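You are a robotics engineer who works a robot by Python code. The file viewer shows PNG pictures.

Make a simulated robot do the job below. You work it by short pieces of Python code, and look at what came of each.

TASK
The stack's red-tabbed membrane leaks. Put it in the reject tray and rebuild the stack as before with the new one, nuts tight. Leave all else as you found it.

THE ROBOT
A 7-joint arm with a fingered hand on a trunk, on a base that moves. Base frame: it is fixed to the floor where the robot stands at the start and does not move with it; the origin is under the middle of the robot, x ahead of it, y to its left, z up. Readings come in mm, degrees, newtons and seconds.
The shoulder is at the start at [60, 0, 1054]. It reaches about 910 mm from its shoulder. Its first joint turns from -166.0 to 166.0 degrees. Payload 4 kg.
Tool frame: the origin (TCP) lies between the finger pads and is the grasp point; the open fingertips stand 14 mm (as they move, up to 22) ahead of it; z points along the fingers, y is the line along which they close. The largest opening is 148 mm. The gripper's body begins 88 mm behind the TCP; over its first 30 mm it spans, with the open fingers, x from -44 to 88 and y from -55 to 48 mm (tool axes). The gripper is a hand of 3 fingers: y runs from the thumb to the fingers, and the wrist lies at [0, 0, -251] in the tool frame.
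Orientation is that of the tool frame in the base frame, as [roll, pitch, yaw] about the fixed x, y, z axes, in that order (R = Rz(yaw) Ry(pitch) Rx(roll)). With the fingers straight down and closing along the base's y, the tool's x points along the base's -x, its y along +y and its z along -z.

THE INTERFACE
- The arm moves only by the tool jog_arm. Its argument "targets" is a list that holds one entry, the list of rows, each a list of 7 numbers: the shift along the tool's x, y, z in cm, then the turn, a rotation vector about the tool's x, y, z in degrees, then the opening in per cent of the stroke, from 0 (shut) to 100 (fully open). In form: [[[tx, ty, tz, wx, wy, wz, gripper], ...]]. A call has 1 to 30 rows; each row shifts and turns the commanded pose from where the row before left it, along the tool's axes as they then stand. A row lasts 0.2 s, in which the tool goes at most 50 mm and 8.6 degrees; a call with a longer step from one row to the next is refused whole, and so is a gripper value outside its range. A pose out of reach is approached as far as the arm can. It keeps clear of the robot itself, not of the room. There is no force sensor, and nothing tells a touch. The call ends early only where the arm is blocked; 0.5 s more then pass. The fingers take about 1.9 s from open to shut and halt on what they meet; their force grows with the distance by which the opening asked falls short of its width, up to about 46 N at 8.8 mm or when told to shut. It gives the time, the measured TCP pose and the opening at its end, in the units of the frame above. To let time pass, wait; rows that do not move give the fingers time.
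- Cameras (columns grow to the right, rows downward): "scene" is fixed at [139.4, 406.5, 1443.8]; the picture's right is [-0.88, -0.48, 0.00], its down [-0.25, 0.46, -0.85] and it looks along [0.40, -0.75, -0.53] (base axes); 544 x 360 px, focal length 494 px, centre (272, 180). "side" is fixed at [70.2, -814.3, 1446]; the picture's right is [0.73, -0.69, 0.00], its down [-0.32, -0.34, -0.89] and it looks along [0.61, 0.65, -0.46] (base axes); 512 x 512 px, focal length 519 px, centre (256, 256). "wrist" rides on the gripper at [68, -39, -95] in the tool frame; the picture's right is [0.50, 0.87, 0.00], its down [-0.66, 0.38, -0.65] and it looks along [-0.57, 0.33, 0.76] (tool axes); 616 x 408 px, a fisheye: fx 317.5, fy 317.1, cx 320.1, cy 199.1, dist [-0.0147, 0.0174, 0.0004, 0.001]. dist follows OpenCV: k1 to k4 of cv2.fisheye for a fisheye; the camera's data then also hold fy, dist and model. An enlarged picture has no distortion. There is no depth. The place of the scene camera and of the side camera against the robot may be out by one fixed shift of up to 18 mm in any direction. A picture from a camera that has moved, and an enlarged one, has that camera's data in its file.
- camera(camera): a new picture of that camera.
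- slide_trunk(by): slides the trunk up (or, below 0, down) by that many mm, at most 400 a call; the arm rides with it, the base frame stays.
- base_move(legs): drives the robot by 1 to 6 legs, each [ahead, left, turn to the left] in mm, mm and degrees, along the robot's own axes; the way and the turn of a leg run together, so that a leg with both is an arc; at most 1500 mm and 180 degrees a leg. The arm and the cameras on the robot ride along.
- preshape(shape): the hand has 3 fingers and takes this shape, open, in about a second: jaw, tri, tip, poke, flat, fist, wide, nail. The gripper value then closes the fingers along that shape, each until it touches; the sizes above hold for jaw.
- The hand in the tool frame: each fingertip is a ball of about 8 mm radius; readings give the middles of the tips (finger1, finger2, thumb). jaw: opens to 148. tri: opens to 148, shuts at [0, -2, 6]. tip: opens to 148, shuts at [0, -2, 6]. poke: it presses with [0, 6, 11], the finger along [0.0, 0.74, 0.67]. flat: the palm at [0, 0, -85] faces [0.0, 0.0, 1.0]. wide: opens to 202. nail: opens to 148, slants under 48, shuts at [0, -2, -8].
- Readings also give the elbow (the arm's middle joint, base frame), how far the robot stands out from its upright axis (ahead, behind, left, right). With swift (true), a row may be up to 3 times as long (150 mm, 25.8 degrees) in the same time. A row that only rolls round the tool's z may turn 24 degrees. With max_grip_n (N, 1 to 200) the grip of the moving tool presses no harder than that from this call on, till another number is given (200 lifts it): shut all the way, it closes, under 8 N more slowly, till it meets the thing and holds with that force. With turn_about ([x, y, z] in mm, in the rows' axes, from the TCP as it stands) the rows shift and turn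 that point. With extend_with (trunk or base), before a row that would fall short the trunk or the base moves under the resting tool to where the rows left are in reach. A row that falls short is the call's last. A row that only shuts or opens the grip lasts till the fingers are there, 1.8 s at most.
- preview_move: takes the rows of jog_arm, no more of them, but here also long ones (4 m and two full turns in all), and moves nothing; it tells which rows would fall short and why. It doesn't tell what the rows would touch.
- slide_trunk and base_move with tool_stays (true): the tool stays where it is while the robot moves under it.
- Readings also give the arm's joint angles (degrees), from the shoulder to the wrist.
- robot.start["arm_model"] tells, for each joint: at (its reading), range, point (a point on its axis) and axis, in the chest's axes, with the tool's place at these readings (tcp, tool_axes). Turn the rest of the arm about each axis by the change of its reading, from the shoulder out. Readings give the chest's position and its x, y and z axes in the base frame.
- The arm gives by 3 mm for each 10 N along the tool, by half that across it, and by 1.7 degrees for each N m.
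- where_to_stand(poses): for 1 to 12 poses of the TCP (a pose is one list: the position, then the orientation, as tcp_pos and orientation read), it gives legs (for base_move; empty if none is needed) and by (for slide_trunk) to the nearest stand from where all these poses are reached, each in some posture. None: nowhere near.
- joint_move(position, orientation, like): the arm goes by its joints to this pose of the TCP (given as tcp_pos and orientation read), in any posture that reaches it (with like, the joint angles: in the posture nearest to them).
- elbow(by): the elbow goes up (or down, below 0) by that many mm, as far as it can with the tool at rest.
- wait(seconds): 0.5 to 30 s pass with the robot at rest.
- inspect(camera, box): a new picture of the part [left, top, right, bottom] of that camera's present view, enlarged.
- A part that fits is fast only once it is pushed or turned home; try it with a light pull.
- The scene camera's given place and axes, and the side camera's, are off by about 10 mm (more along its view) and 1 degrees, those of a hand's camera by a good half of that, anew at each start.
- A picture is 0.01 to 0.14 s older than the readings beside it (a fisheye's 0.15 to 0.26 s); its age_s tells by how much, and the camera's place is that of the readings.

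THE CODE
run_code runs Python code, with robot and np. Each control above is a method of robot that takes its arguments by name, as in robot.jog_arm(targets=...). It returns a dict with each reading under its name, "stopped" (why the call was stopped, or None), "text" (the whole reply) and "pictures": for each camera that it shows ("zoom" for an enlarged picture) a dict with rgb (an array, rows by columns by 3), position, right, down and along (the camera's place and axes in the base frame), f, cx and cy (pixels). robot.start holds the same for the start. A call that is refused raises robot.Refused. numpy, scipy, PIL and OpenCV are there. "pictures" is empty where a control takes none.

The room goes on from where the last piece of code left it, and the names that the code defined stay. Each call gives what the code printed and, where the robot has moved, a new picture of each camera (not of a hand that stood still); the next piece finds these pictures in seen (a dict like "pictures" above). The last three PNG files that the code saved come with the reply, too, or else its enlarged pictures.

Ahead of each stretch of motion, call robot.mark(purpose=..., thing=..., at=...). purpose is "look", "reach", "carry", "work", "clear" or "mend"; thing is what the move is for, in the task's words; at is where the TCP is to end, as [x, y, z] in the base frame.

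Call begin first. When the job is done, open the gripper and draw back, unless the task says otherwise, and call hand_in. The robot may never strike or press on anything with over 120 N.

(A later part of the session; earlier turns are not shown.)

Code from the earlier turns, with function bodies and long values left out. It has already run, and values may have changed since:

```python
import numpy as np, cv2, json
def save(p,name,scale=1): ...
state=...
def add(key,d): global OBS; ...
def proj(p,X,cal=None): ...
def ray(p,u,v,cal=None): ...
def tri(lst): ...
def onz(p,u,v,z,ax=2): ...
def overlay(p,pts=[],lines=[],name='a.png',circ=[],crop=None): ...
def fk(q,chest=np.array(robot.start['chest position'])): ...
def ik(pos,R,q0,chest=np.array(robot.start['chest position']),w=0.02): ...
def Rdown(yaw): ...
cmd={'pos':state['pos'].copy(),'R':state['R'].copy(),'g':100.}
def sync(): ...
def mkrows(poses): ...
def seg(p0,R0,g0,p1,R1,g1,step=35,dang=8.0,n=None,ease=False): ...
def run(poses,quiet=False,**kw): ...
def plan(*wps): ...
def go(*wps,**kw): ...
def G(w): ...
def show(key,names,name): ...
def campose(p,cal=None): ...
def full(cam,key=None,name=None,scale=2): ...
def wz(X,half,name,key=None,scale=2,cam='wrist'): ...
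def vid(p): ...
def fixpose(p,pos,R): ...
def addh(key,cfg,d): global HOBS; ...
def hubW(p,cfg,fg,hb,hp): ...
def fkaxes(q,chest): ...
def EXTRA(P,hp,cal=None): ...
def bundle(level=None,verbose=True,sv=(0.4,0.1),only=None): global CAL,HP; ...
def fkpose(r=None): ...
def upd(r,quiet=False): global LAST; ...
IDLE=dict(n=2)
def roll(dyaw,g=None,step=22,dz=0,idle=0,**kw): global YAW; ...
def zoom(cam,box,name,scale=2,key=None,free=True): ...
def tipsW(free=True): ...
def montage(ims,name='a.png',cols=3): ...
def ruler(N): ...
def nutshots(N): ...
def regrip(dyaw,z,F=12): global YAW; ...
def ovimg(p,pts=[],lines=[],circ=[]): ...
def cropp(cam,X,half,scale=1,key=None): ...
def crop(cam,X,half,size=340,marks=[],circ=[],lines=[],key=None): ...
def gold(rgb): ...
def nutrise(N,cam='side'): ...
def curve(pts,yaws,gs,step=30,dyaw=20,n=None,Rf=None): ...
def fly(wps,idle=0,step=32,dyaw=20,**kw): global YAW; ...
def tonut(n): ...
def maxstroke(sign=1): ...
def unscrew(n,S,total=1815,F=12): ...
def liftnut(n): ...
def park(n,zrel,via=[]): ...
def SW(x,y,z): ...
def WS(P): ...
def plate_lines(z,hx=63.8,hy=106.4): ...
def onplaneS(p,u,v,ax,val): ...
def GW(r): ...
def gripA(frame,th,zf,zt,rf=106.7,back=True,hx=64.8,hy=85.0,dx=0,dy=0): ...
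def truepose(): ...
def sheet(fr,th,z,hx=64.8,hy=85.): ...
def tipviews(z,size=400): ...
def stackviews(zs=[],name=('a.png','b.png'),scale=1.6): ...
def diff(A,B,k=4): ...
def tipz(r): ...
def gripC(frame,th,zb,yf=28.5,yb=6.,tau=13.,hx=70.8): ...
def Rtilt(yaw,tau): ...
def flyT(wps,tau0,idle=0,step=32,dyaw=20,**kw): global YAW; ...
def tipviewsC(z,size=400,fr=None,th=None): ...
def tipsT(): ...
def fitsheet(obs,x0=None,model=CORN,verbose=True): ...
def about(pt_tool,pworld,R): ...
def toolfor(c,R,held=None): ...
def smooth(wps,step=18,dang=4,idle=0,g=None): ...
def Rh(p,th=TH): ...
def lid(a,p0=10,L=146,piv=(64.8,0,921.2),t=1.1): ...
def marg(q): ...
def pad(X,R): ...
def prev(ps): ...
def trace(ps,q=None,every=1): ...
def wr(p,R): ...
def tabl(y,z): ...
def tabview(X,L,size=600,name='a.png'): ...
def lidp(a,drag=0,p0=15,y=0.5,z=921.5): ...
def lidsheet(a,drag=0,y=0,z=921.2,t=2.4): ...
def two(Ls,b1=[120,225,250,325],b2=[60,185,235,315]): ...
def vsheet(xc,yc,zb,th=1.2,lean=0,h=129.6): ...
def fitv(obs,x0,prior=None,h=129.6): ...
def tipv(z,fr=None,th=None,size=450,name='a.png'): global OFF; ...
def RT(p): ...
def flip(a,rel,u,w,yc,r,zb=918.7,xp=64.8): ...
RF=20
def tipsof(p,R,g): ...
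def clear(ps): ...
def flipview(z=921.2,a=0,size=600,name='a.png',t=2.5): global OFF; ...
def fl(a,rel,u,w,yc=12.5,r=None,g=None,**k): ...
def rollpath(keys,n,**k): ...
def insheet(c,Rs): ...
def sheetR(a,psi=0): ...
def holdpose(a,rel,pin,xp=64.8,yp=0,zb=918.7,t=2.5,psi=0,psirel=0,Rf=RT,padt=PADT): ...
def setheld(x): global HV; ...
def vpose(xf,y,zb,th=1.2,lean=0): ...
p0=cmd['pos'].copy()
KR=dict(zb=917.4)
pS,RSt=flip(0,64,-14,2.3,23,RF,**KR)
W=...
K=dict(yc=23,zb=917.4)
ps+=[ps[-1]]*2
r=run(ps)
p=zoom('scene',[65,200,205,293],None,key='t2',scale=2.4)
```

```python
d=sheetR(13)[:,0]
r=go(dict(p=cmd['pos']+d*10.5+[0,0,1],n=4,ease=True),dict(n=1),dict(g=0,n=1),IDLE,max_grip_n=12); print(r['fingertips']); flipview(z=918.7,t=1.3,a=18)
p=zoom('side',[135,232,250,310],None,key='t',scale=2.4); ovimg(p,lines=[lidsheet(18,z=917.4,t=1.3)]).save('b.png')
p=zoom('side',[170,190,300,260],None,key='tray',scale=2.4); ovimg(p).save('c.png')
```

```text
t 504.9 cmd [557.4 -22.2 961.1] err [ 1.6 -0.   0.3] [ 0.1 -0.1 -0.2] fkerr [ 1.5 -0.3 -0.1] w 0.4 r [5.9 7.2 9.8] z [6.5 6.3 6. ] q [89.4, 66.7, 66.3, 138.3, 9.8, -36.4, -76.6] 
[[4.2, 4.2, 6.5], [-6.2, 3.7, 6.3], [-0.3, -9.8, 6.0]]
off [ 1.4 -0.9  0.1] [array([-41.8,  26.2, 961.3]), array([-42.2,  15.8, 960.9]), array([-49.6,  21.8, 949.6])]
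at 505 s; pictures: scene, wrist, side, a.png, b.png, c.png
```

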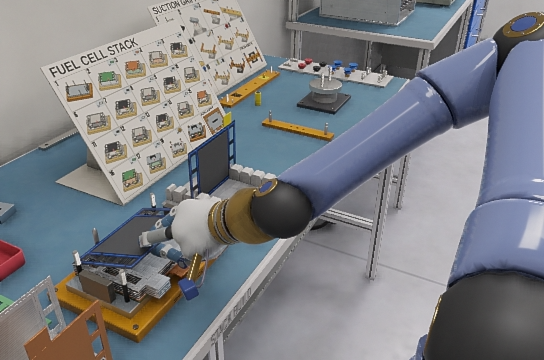

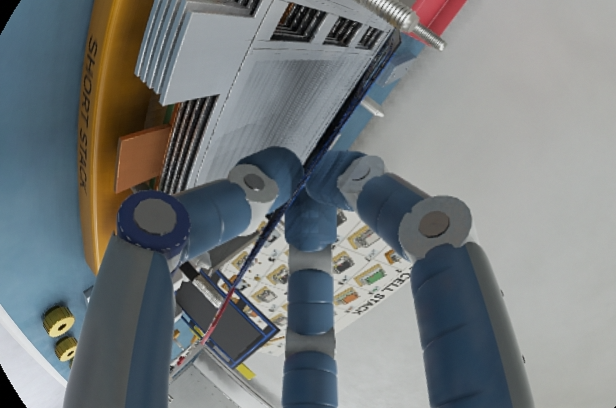

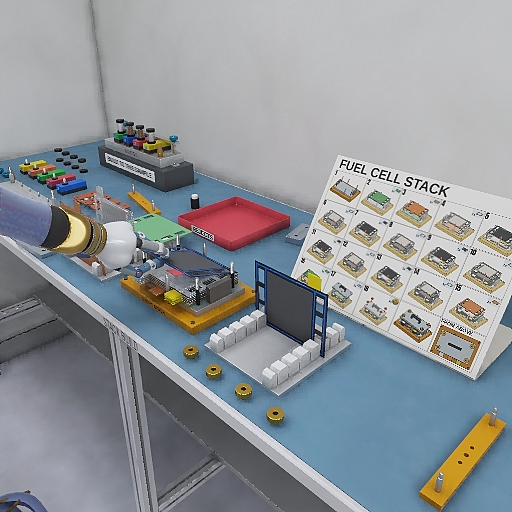

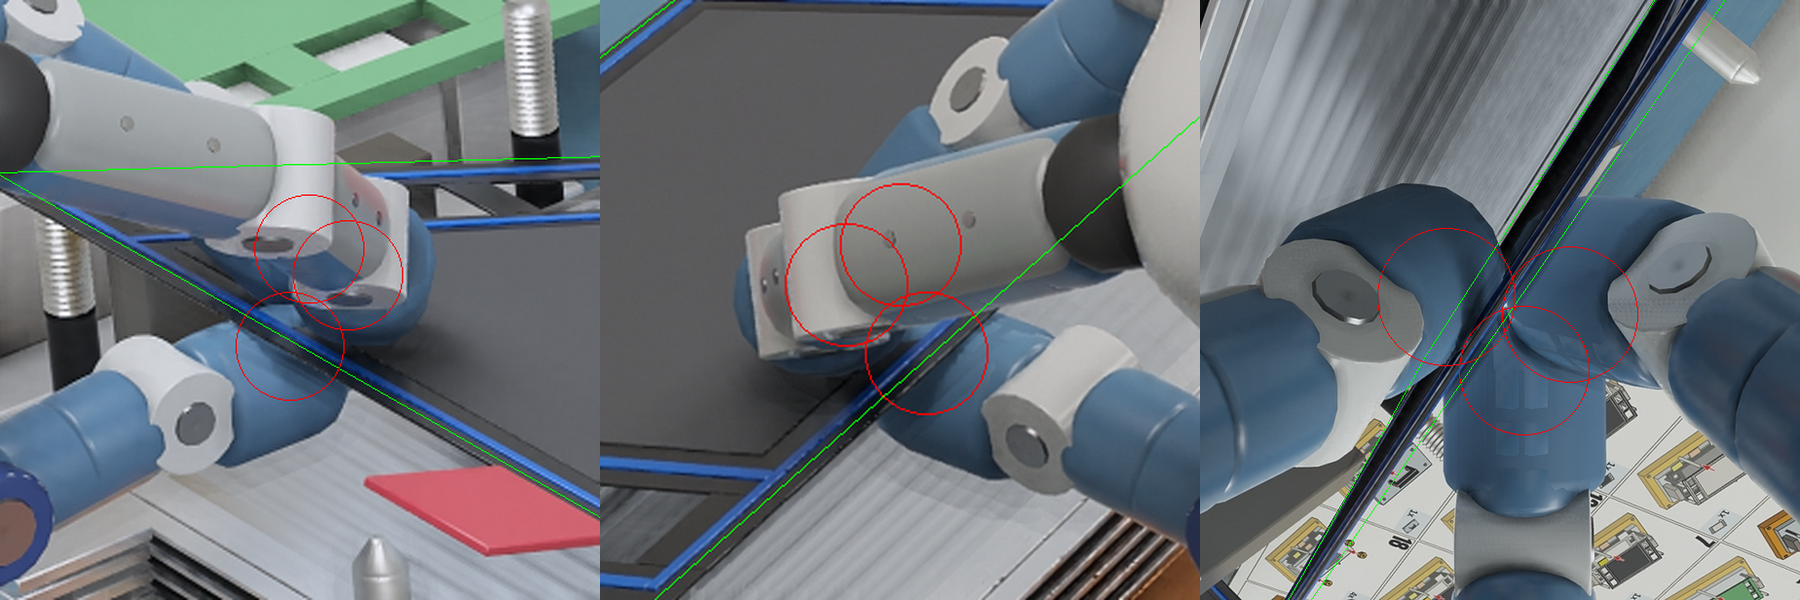

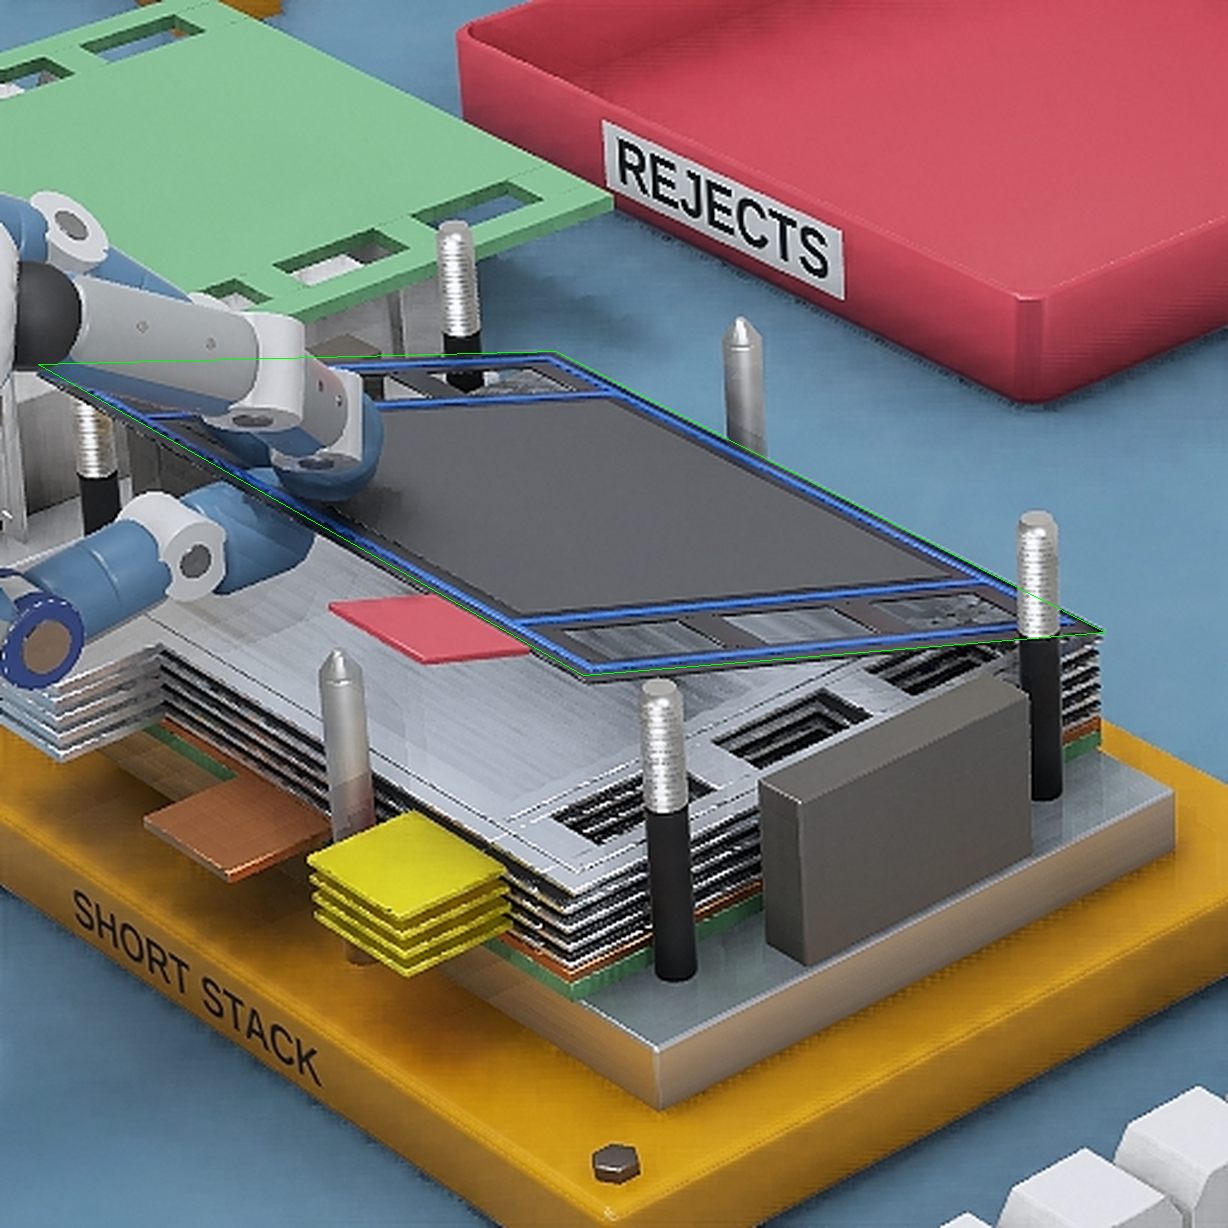

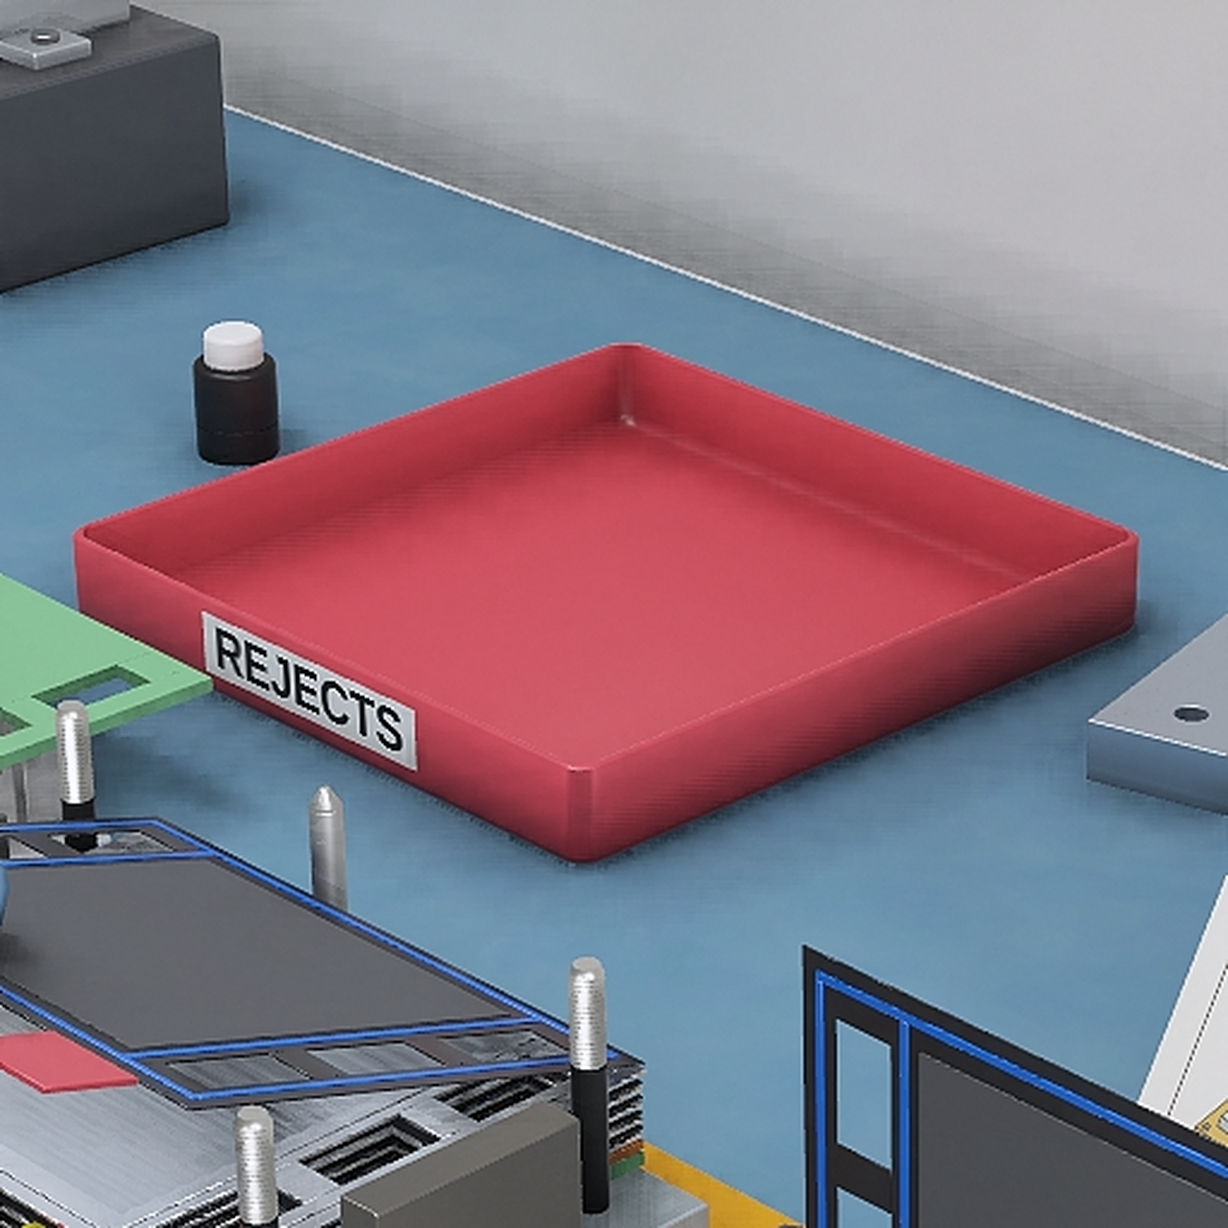

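```python
print(onz('tray',583,864,861.2),[np.round(onz('tray',u,v,890)) for u,v in [(583,772),(70,533),(627,341),(1145,535)]])
robot.mark(purpose='carry',thing='red-tabbed membrane (to the reject tray)',at=[860,165,895])
pinR=np.array([-52.5,21.5,0]); KH=dict(zb=917.4,t=1.3)
D0=cmd['pos']-holdpose(17.7,14.3,pinR,**KH)[0]; print(D0)
ps=[]
for a in (19,22,26,30,34,38,42,45):
    f=(a-17.7)/27.3; p_,R_=holdpose(a,14.3*(1-f),pinR,xp=64.8-8*f,**KH); ps.append((p_+D0,R_,0))
p9,R9=ps[-1][:2]
ps+=[(p9+[0,0,d],R9,0) for d in (6,18,32,46,56,60,60,60)]
print(prev(ps)); r=run(ps); print(r['fingertips'],np.round(truepose()-cmd['pos'],1))
two([lidsheet(45,drag=8,z=977.4,t=1.3)],[130,175,270,315],[40,120,250,300])
```

```text
[802.17  39.1  861.2 ] [array([800.,  35., 890.]), array([797., 253., 890.]), array([1012.,  257.,  890.]), array([1017.,   41.,  890.])]
[-1.07  1.48  1.87]
every row is in reach
fingertips at the last pose, as now bent (base frame): [[587.0, -18.0, 1066.0], [588.0, -29.0, 1066.0], [578.0, -23.0, 1057.0]]
t 508.2 cmd [ 579.8  -21.8 1068.8] err [ 1.4 -0.4 -2.1] [ 0.1  0.  -0.2] fkerr [ 2.   0.1 -0.5] w 0.6 r [5.9 7.4 8.8] z [6.5 5.6 6.1] q [77.2, 23.1, 59.5, 126.5, 45.9, -0.2, -74.2] 
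[[4.2, 4.2, 6.5], [-6.0, 4.3, 5.6], [0.6, -8.8, 6.1]] [ 1.6 -0.6 -1.2]
at 508 s; pictures: scene, wrist, side, a.png, b.png
```

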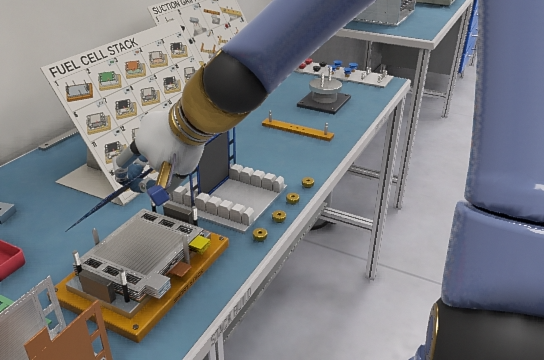

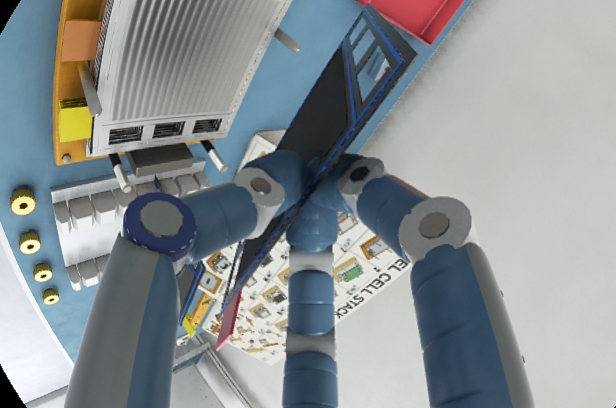

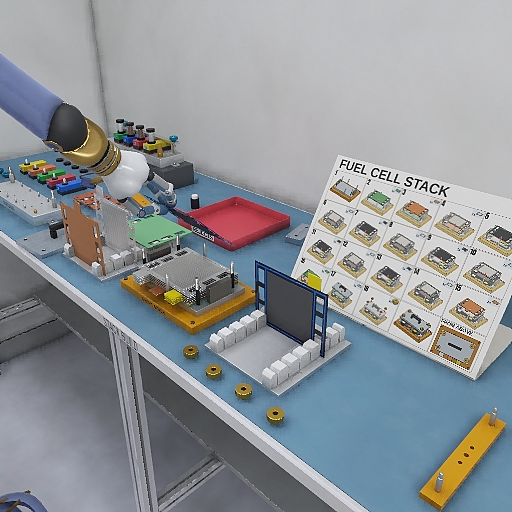

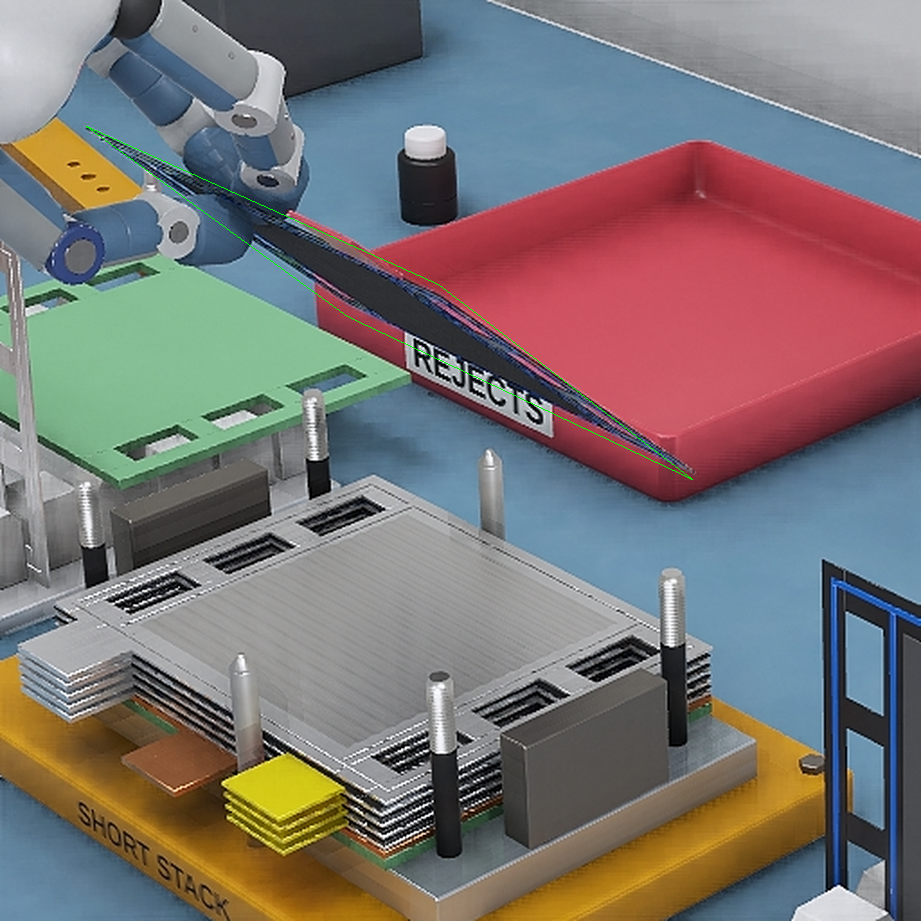

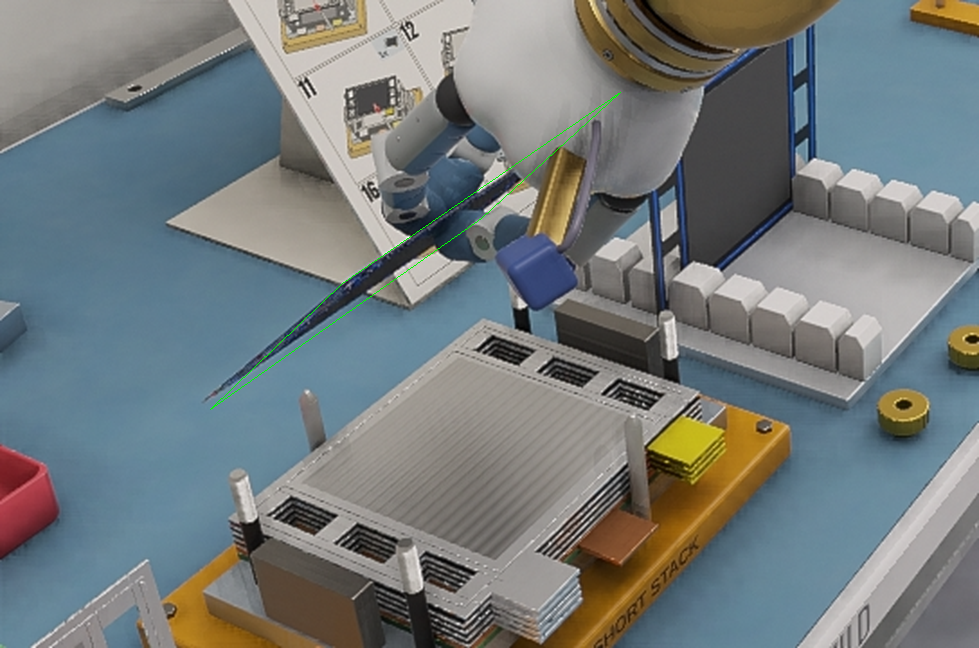

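```python
robot.mark(purpose='carry',thing='red-tabbed membrane (to the reject tray)',at=[886,167.5,897])
W=[(np.array([720,50,1068.]),RT(45),0),(np.array([860,155,1010.]),RT(45),0),(np.array([883,167.5,955.]),RT(45),0)]
ps=smooth(W,step=24,dang=4)
ps+=[(np.array([883+3*f,167.5,955-58*f]),RT(45+f),0) for f in (0.08,0.2,0.35,0.5,0.65,0.8,0.92,1,1,1)]
print(len(ps),prev(ps)); r=run(ps); print(r['fingertips'],np.round(truepose()-cmd['pos'],1))
p=zoom('side',[170,170,300,260],None,key='t',scale=2); ovimg(p,circ=[(t,8) for t in tipsT()]).save('a.png')
```

```text
32 every row is in reach
fingertips at the last pose, as now bent (base frame): [[894.0, 171.0, 895.0], [893.0, 160.0, 895.0], [885.0, 166.0, 886.0]]
t 515.1 cmd [886.  167.5 897. ] err [ 2.3 -1.1  1. ] [ 0.  -0.9 -0.2] fkerr [ 0.5  0.1 -1. ] w 0.3 r [ 6.   8.6 13.2] z [5.8 5.1 8.2] q [-12.2, 73.5, -20.8, 50.6, 42.8, 15.4, -23.9] 
[[3.8, 4.7, 5.8], [-6.5, 5.6, 5.1], [0.2, -13.2, 8.2]] [ 1.3 -1.2  0. ]
at 515 s; pictures: scene, wrist, side, a.png
```

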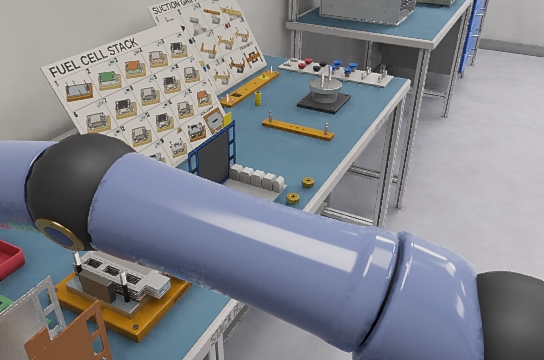

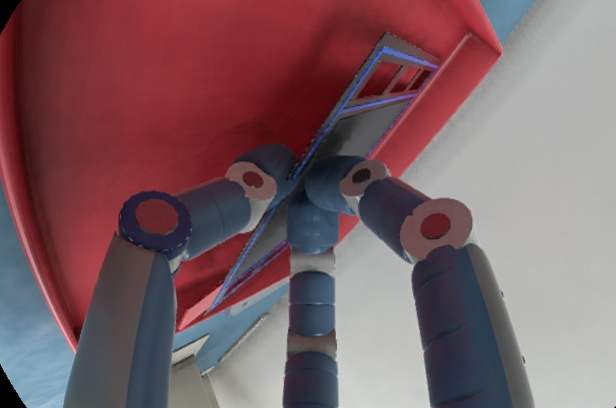

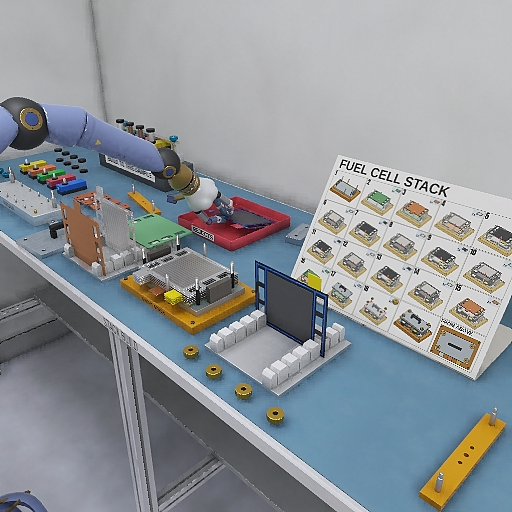

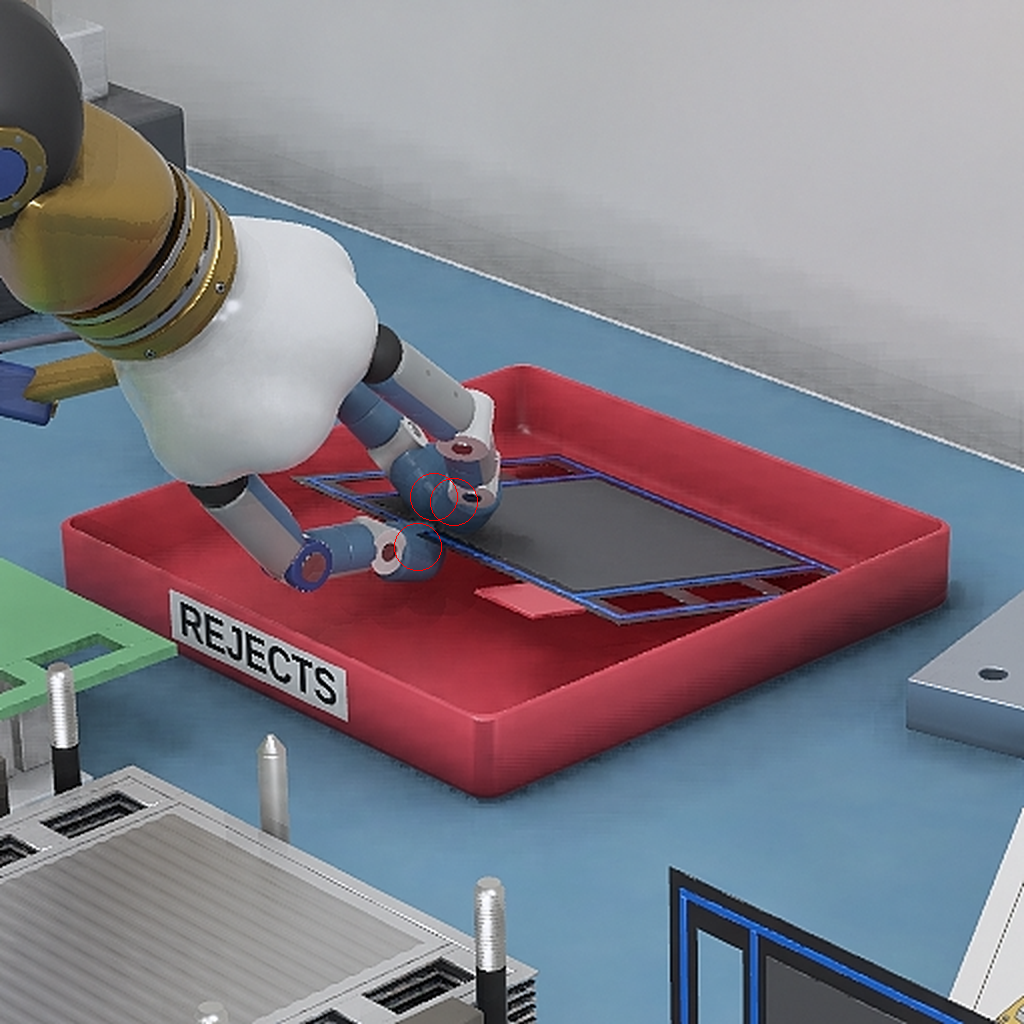

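```python
robot.mark(purpose='clear',thing='red-tabbed membrane',at=[872,167.5,915])
p0=cmd['pos'].copy()
r=go(dict(g=GW(19),n=1),dict(n=1),dict(p=p0+[-11,0,0],n=3),IDLE); print(r['fingertips'],np.round(truepose()-cmd['pos'],1))
p=zoom('side',[170,170,300,260],None,key='t',scale=2); ovimg(p,circ=[(t,8) for t in tipsT()]).save('a.png')
```

```text
t 517.3 cmd [875.  167.5 897. ] err [ 1.9 -2.  -0.5] [ 0.1 -0.2 -0.2] fkerr [ 3.2 -1.6 -0.2] w 22.4 r [18.8 18.2 18.5] z [5.9 5.6 5.8] q [-12.0, 71.3, -18.9, 54.7, 42.7, 13.8, -25.8] 
[[16.8, 8.5, 5.9], [-16.1, 8.4, 5.6], [-0.1, -18.5, 5.8]] [ 2.7 -1.6 -0.4]
at 517 s; pictures: scene, wrist, side, a.png
```

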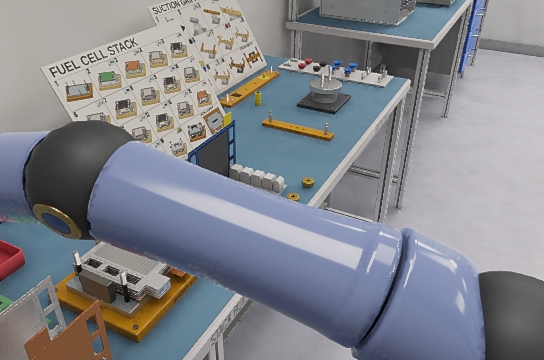

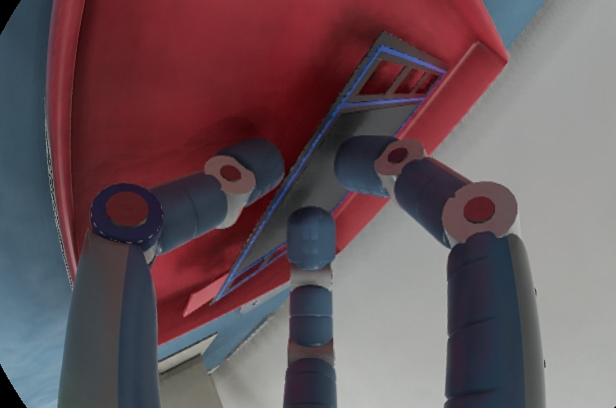

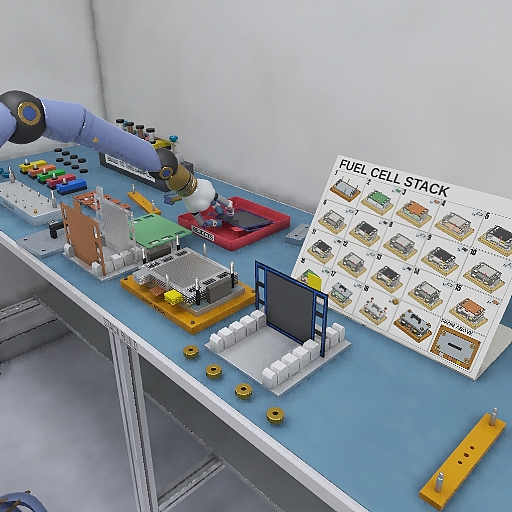

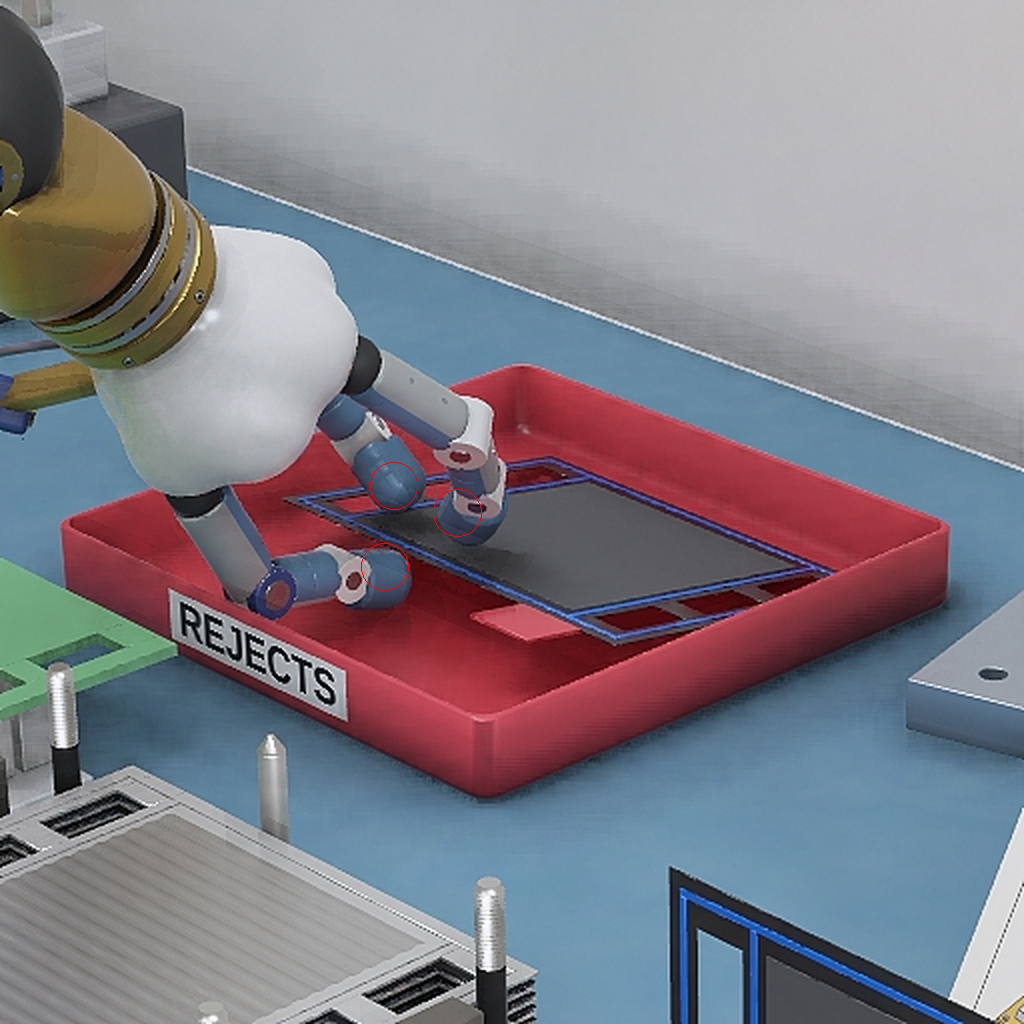

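```python
tb=np.array([0,-18.5,6.]); Pb=cmd['pos']+cmd['R']@tb
ps=[(Pb+[-7*f,0,-1.5*f]-RT(46+8*f)@tb,RT(46+8*f),cmd['g']) for f in (0.25,0.5,0.75,1,1,1)]
r=run(ps); print(np.round(truepose()-cmd['pos'],1))
p=zoom('side',[170,170,300,260],None,key='t',scale=2); ovimg(p,circ=[(t,8) for t in tipsT()]).save('a.png')
```

```text
t 518.7 cmd [870.3 167.5 894.1] err [ 2.5 -2.1 -1.4] [ 0.2  0.  -0.2] fkerr [ 2.1 -1.5 -0.5] w 22.2 r [18.8 18.2 18.5] z [5.9 5.6 5.8] q [-13.3, 75.6, -27.8, 43.9, 39.6, 30.2, -15.2] 
[ 2.2 -1.8 -0.8]
at 519 s; pictures: scene, wrist, side, a.png
```

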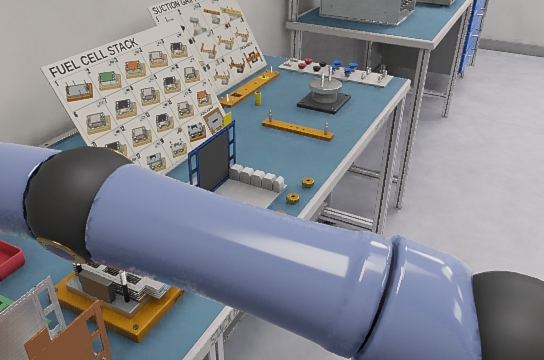

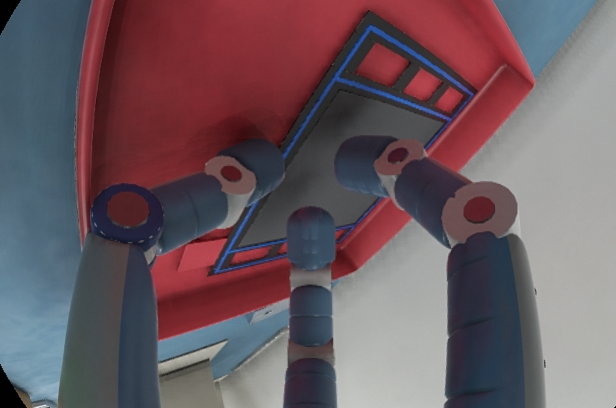

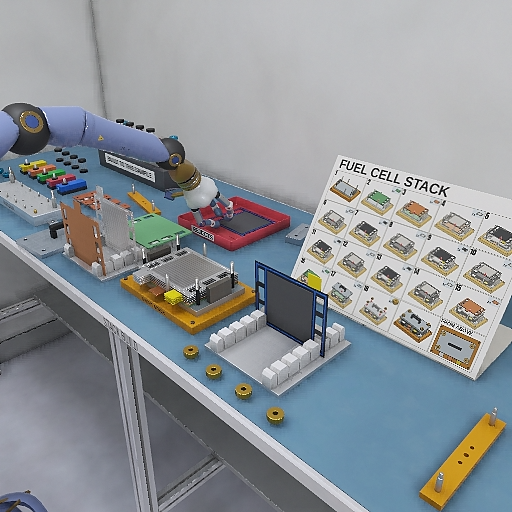

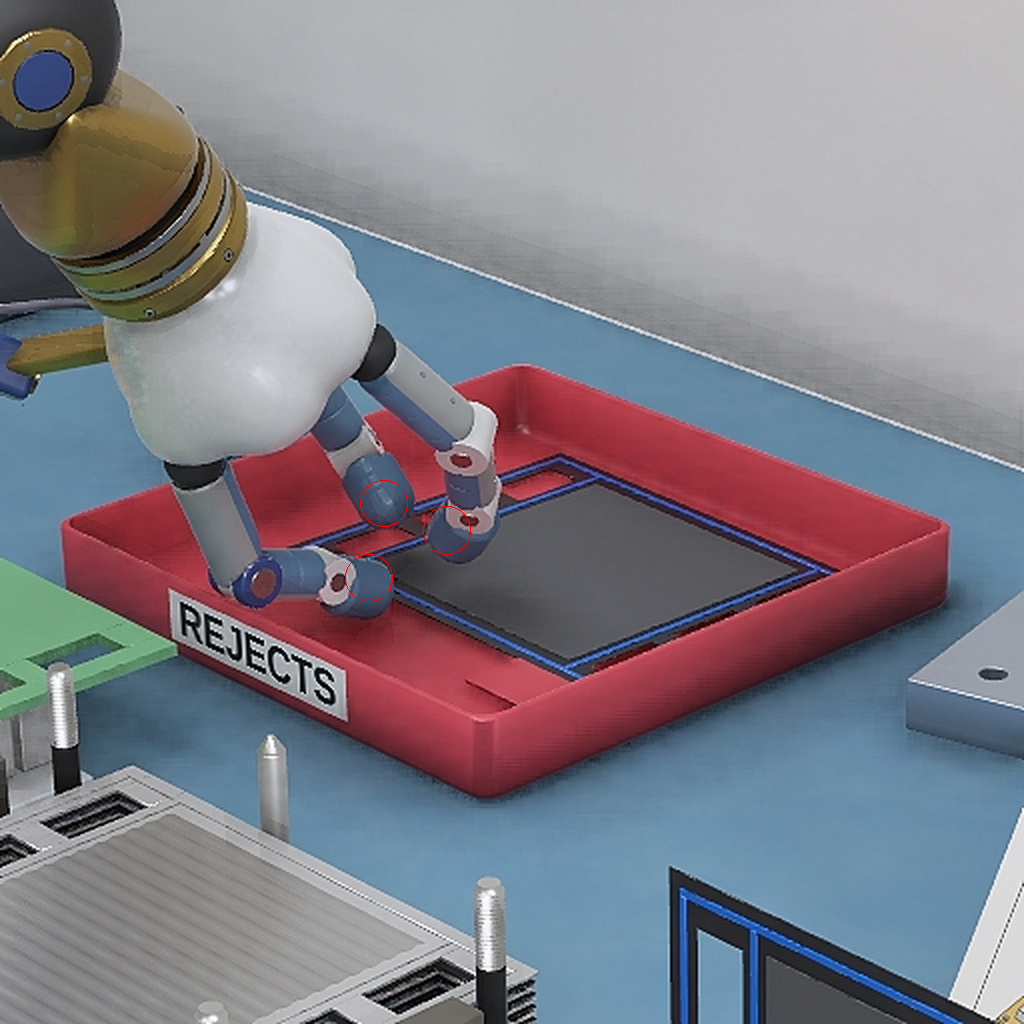

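```python
robot.mark(purpose='reach',thing='new membrane (its tab)',at=[641,-358,1019])
p0=cmd['pos'].copy()
W=[(p0+[-2,0,32],RT(54),GW(RF)),(np.array([810,110,995.]),RT(60),GW(RF)),(np.array([690,-60,1052.]),RT(80),GW(RF)),(np.array([632,-153,1056.]),RT(90),GW(RF))]
ps=smooth(W,step=28,dang=5); print(len(ps),prev(ps))
r=run(ps); E=truepose()-cmd['pos']; print(E)
r=robot.base_move(legs=[[0,-205,0]]); upd(r,True); print(r['text'])
cmd['R']=state['R'].copy(); cmd['pos']=truepose(); print(cmd['pos'])
```

```text
22 every row is in reach
fingertips at the last pose, as now bent (base frame): [[641.0, -138.0, 1049.0], [642.0, -171.0, 1049.0], [614.0, -155.0, 1049.0]]
t 523.5 cmd [ 632. -153. 1056.] err [ 0.2 -1.5 -0.8] [-0.  0. -0.] fkerr [ 2.  -0.7 -0.4] w 23.3 r [18.8 18.2 19.9] z [5.9 5.6 6.4] q [13.7, 55.1, -33.9, 48.6, 27.5, 82.3, -39.6] 
[ 0.85 -1.21 -0.74]
clock: 525.7
tcp_pos: [633.0, -356.8, 1054.5]
orientation: [179.9, 0.0, 90.9]
gripper_width: 23.3
shape: wide
fingertips: [[16.8, 8.5, 5.9], [-16.1, 8.4, 5.6], [0.1, -19.9, 6.4]]
joint angles: [13.8, 55.2, -33.8, 48.3, 27.5, 82.5, -39.5]
elbow: [366.1, -164.7, 1312.5]
trunk travel left (down, up): [-584.0, 6.0]
robot x, y, heading: [28.6, -75.5, -0.1]
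stands out: [658.0, 315.0, 315.0, 336.0]
chest position: [27.9, -76.1, 1148.4]
chest axes: [[1.0, -0.0014, -0.0001], [0.0014, 1.0, -0.0001], [0.0001, 0.0001, 1.0]]
[ 632.97 -355.7  1054.81]
at 526 s; pictures: scene, wrist, side
```

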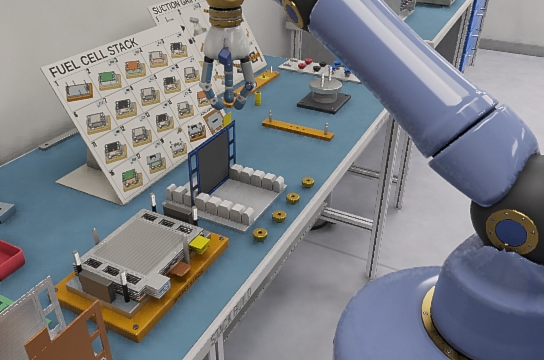

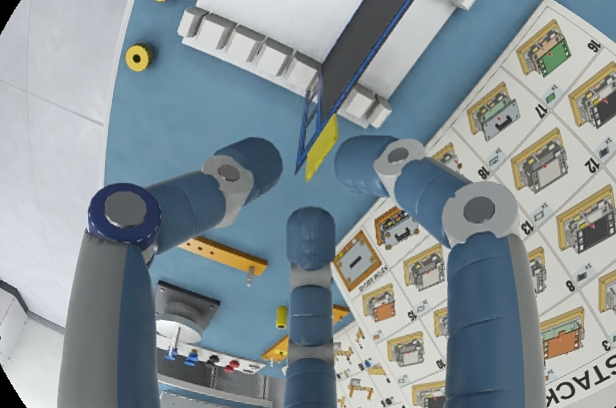

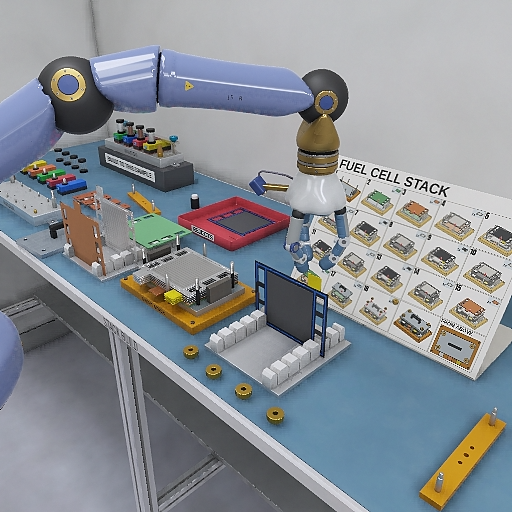

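```python
pN=np.array([640.6,-358.3,1018.0])
r=go(dict(p=pN+[-0.5,0,20],R=RT(90),n=3),dict(p=pN+[-0.5,0,0],n=4,ease=True),IDLE)
OFF=truepose()-cmd['pos']; T=tipsT(); print(np.round(OFF,1),np.round(T,1)); cc=[(x,8) for x in T]
L=[[np.array(v) for v in [(637.6,-344.6,997),(637.6,-344.6,1021.8),(638.4,-372,1021.9),(638.4,-372,997)]]]; X=np.array([638,-358,1012.])
montage([crop('side',X,24,600,circ=cc,lines=L),crop('scene',X,22,600,circ=cc,lines=L),crop('wrist',X,90,600,circ=cc,lines=L)],'a.png')
```

```text
t 527.7 cmd [ 640.1 -358.3 1018. ] err [0.5 0.6 1.1] [ 0.  -0.1 -0. ] fkerr [-0.6  0.3  0.2] w 23.3 r [18.8 18.2 19.9] z [5.9 5.6 6.4] q [14.1, 58.2, -32.8, 49.0, 28.0, 78.8, -39.6] 
[-0.3  0.5  0.7] [[ 648.1 -340.9 1012.8]
 [ 648.5 -373.8 1013.1]
 [ 619.9 -358.  1012.2]]
at 528 s; pictures: scene, wrist, side, a.png
```

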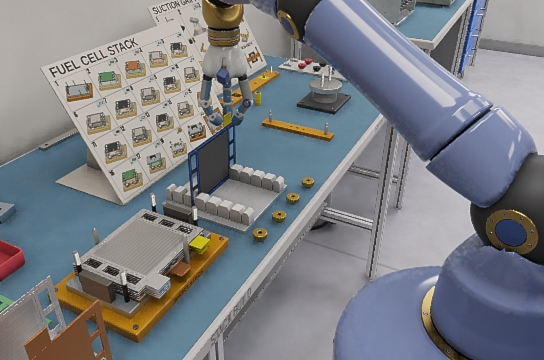

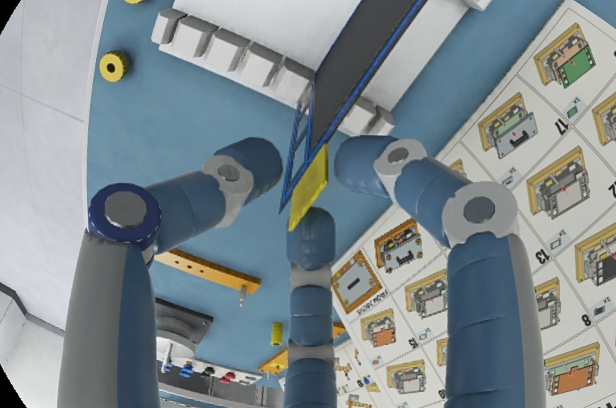

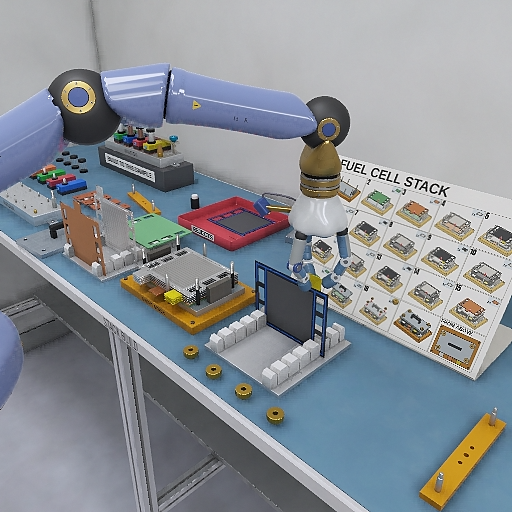

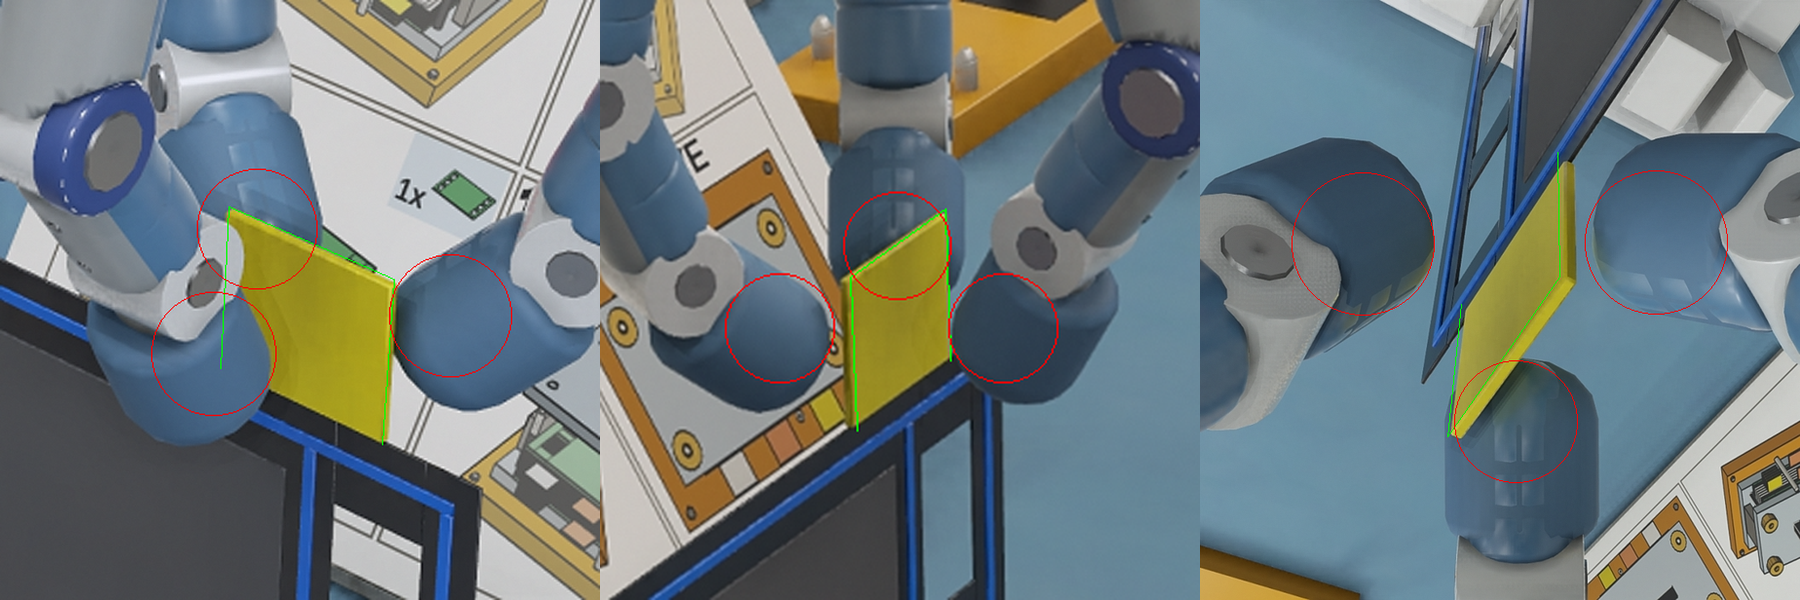

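```python
r=go(dict(p=cmd['pos']+[1.5,0,-0.5],n=1),dict(g=0,n=1),IDLE,max_grip_n=15); print(r['fingertips'])
robot.mark(purpose='carry',thing='new membrane',at=list(SW(-85,-55,940)))
p0=cmd['pos'].copy()
r=go(dict(p=p0+[0,0,42],n=7,ease=True),IDLE); print(r['fingertips'],np.round(truepose()-cmd['pos'],1))
Ls=[vsheet(637.8,-303,867.4+42,th=1.05)]
two(Ls,[235,225,355,345],[160,85,280,190])
```

```text
t 529.5 cmd [ 641.6 -358.3 1017.5] err [-0.7  0.6  1.3] [ 0.  -0.1 -0. ] fkerr [-0.  -0.1  0.8] w 0.6 r [7.3 7.4 7.5] z [5.6 4.9 6.1] q [14.3, 58.6, -32.7, 48.1, 28.0, 79.1, -39.3] 
[[5.4, 4.9, 5.6], [-4.9, 5.5, 4.9], [0.0, -7.5, 6.1]]
t 531.4 cmd [ 641.6 -358.3 1059.5] err [-0.9 -1.   0.3] [ 0.  -0.1 -0. ] fkerr [0.1 0.1 1.1] w 0.9 r [7.3 7.4 7.5] z [5.6 4.9 6.1] q [15.6, 57.3, -32.6, 42.4, 27.1, 85.3, -37.9] 
[[5.4, 4.9, 5.6], [-4.9, 5.5, 4.9], [0.0, -7.5, 6.1]] [-0.8 -0.5  0.7]
at 531 s; pictures: scene, wrist, side, a.png, b.png
```

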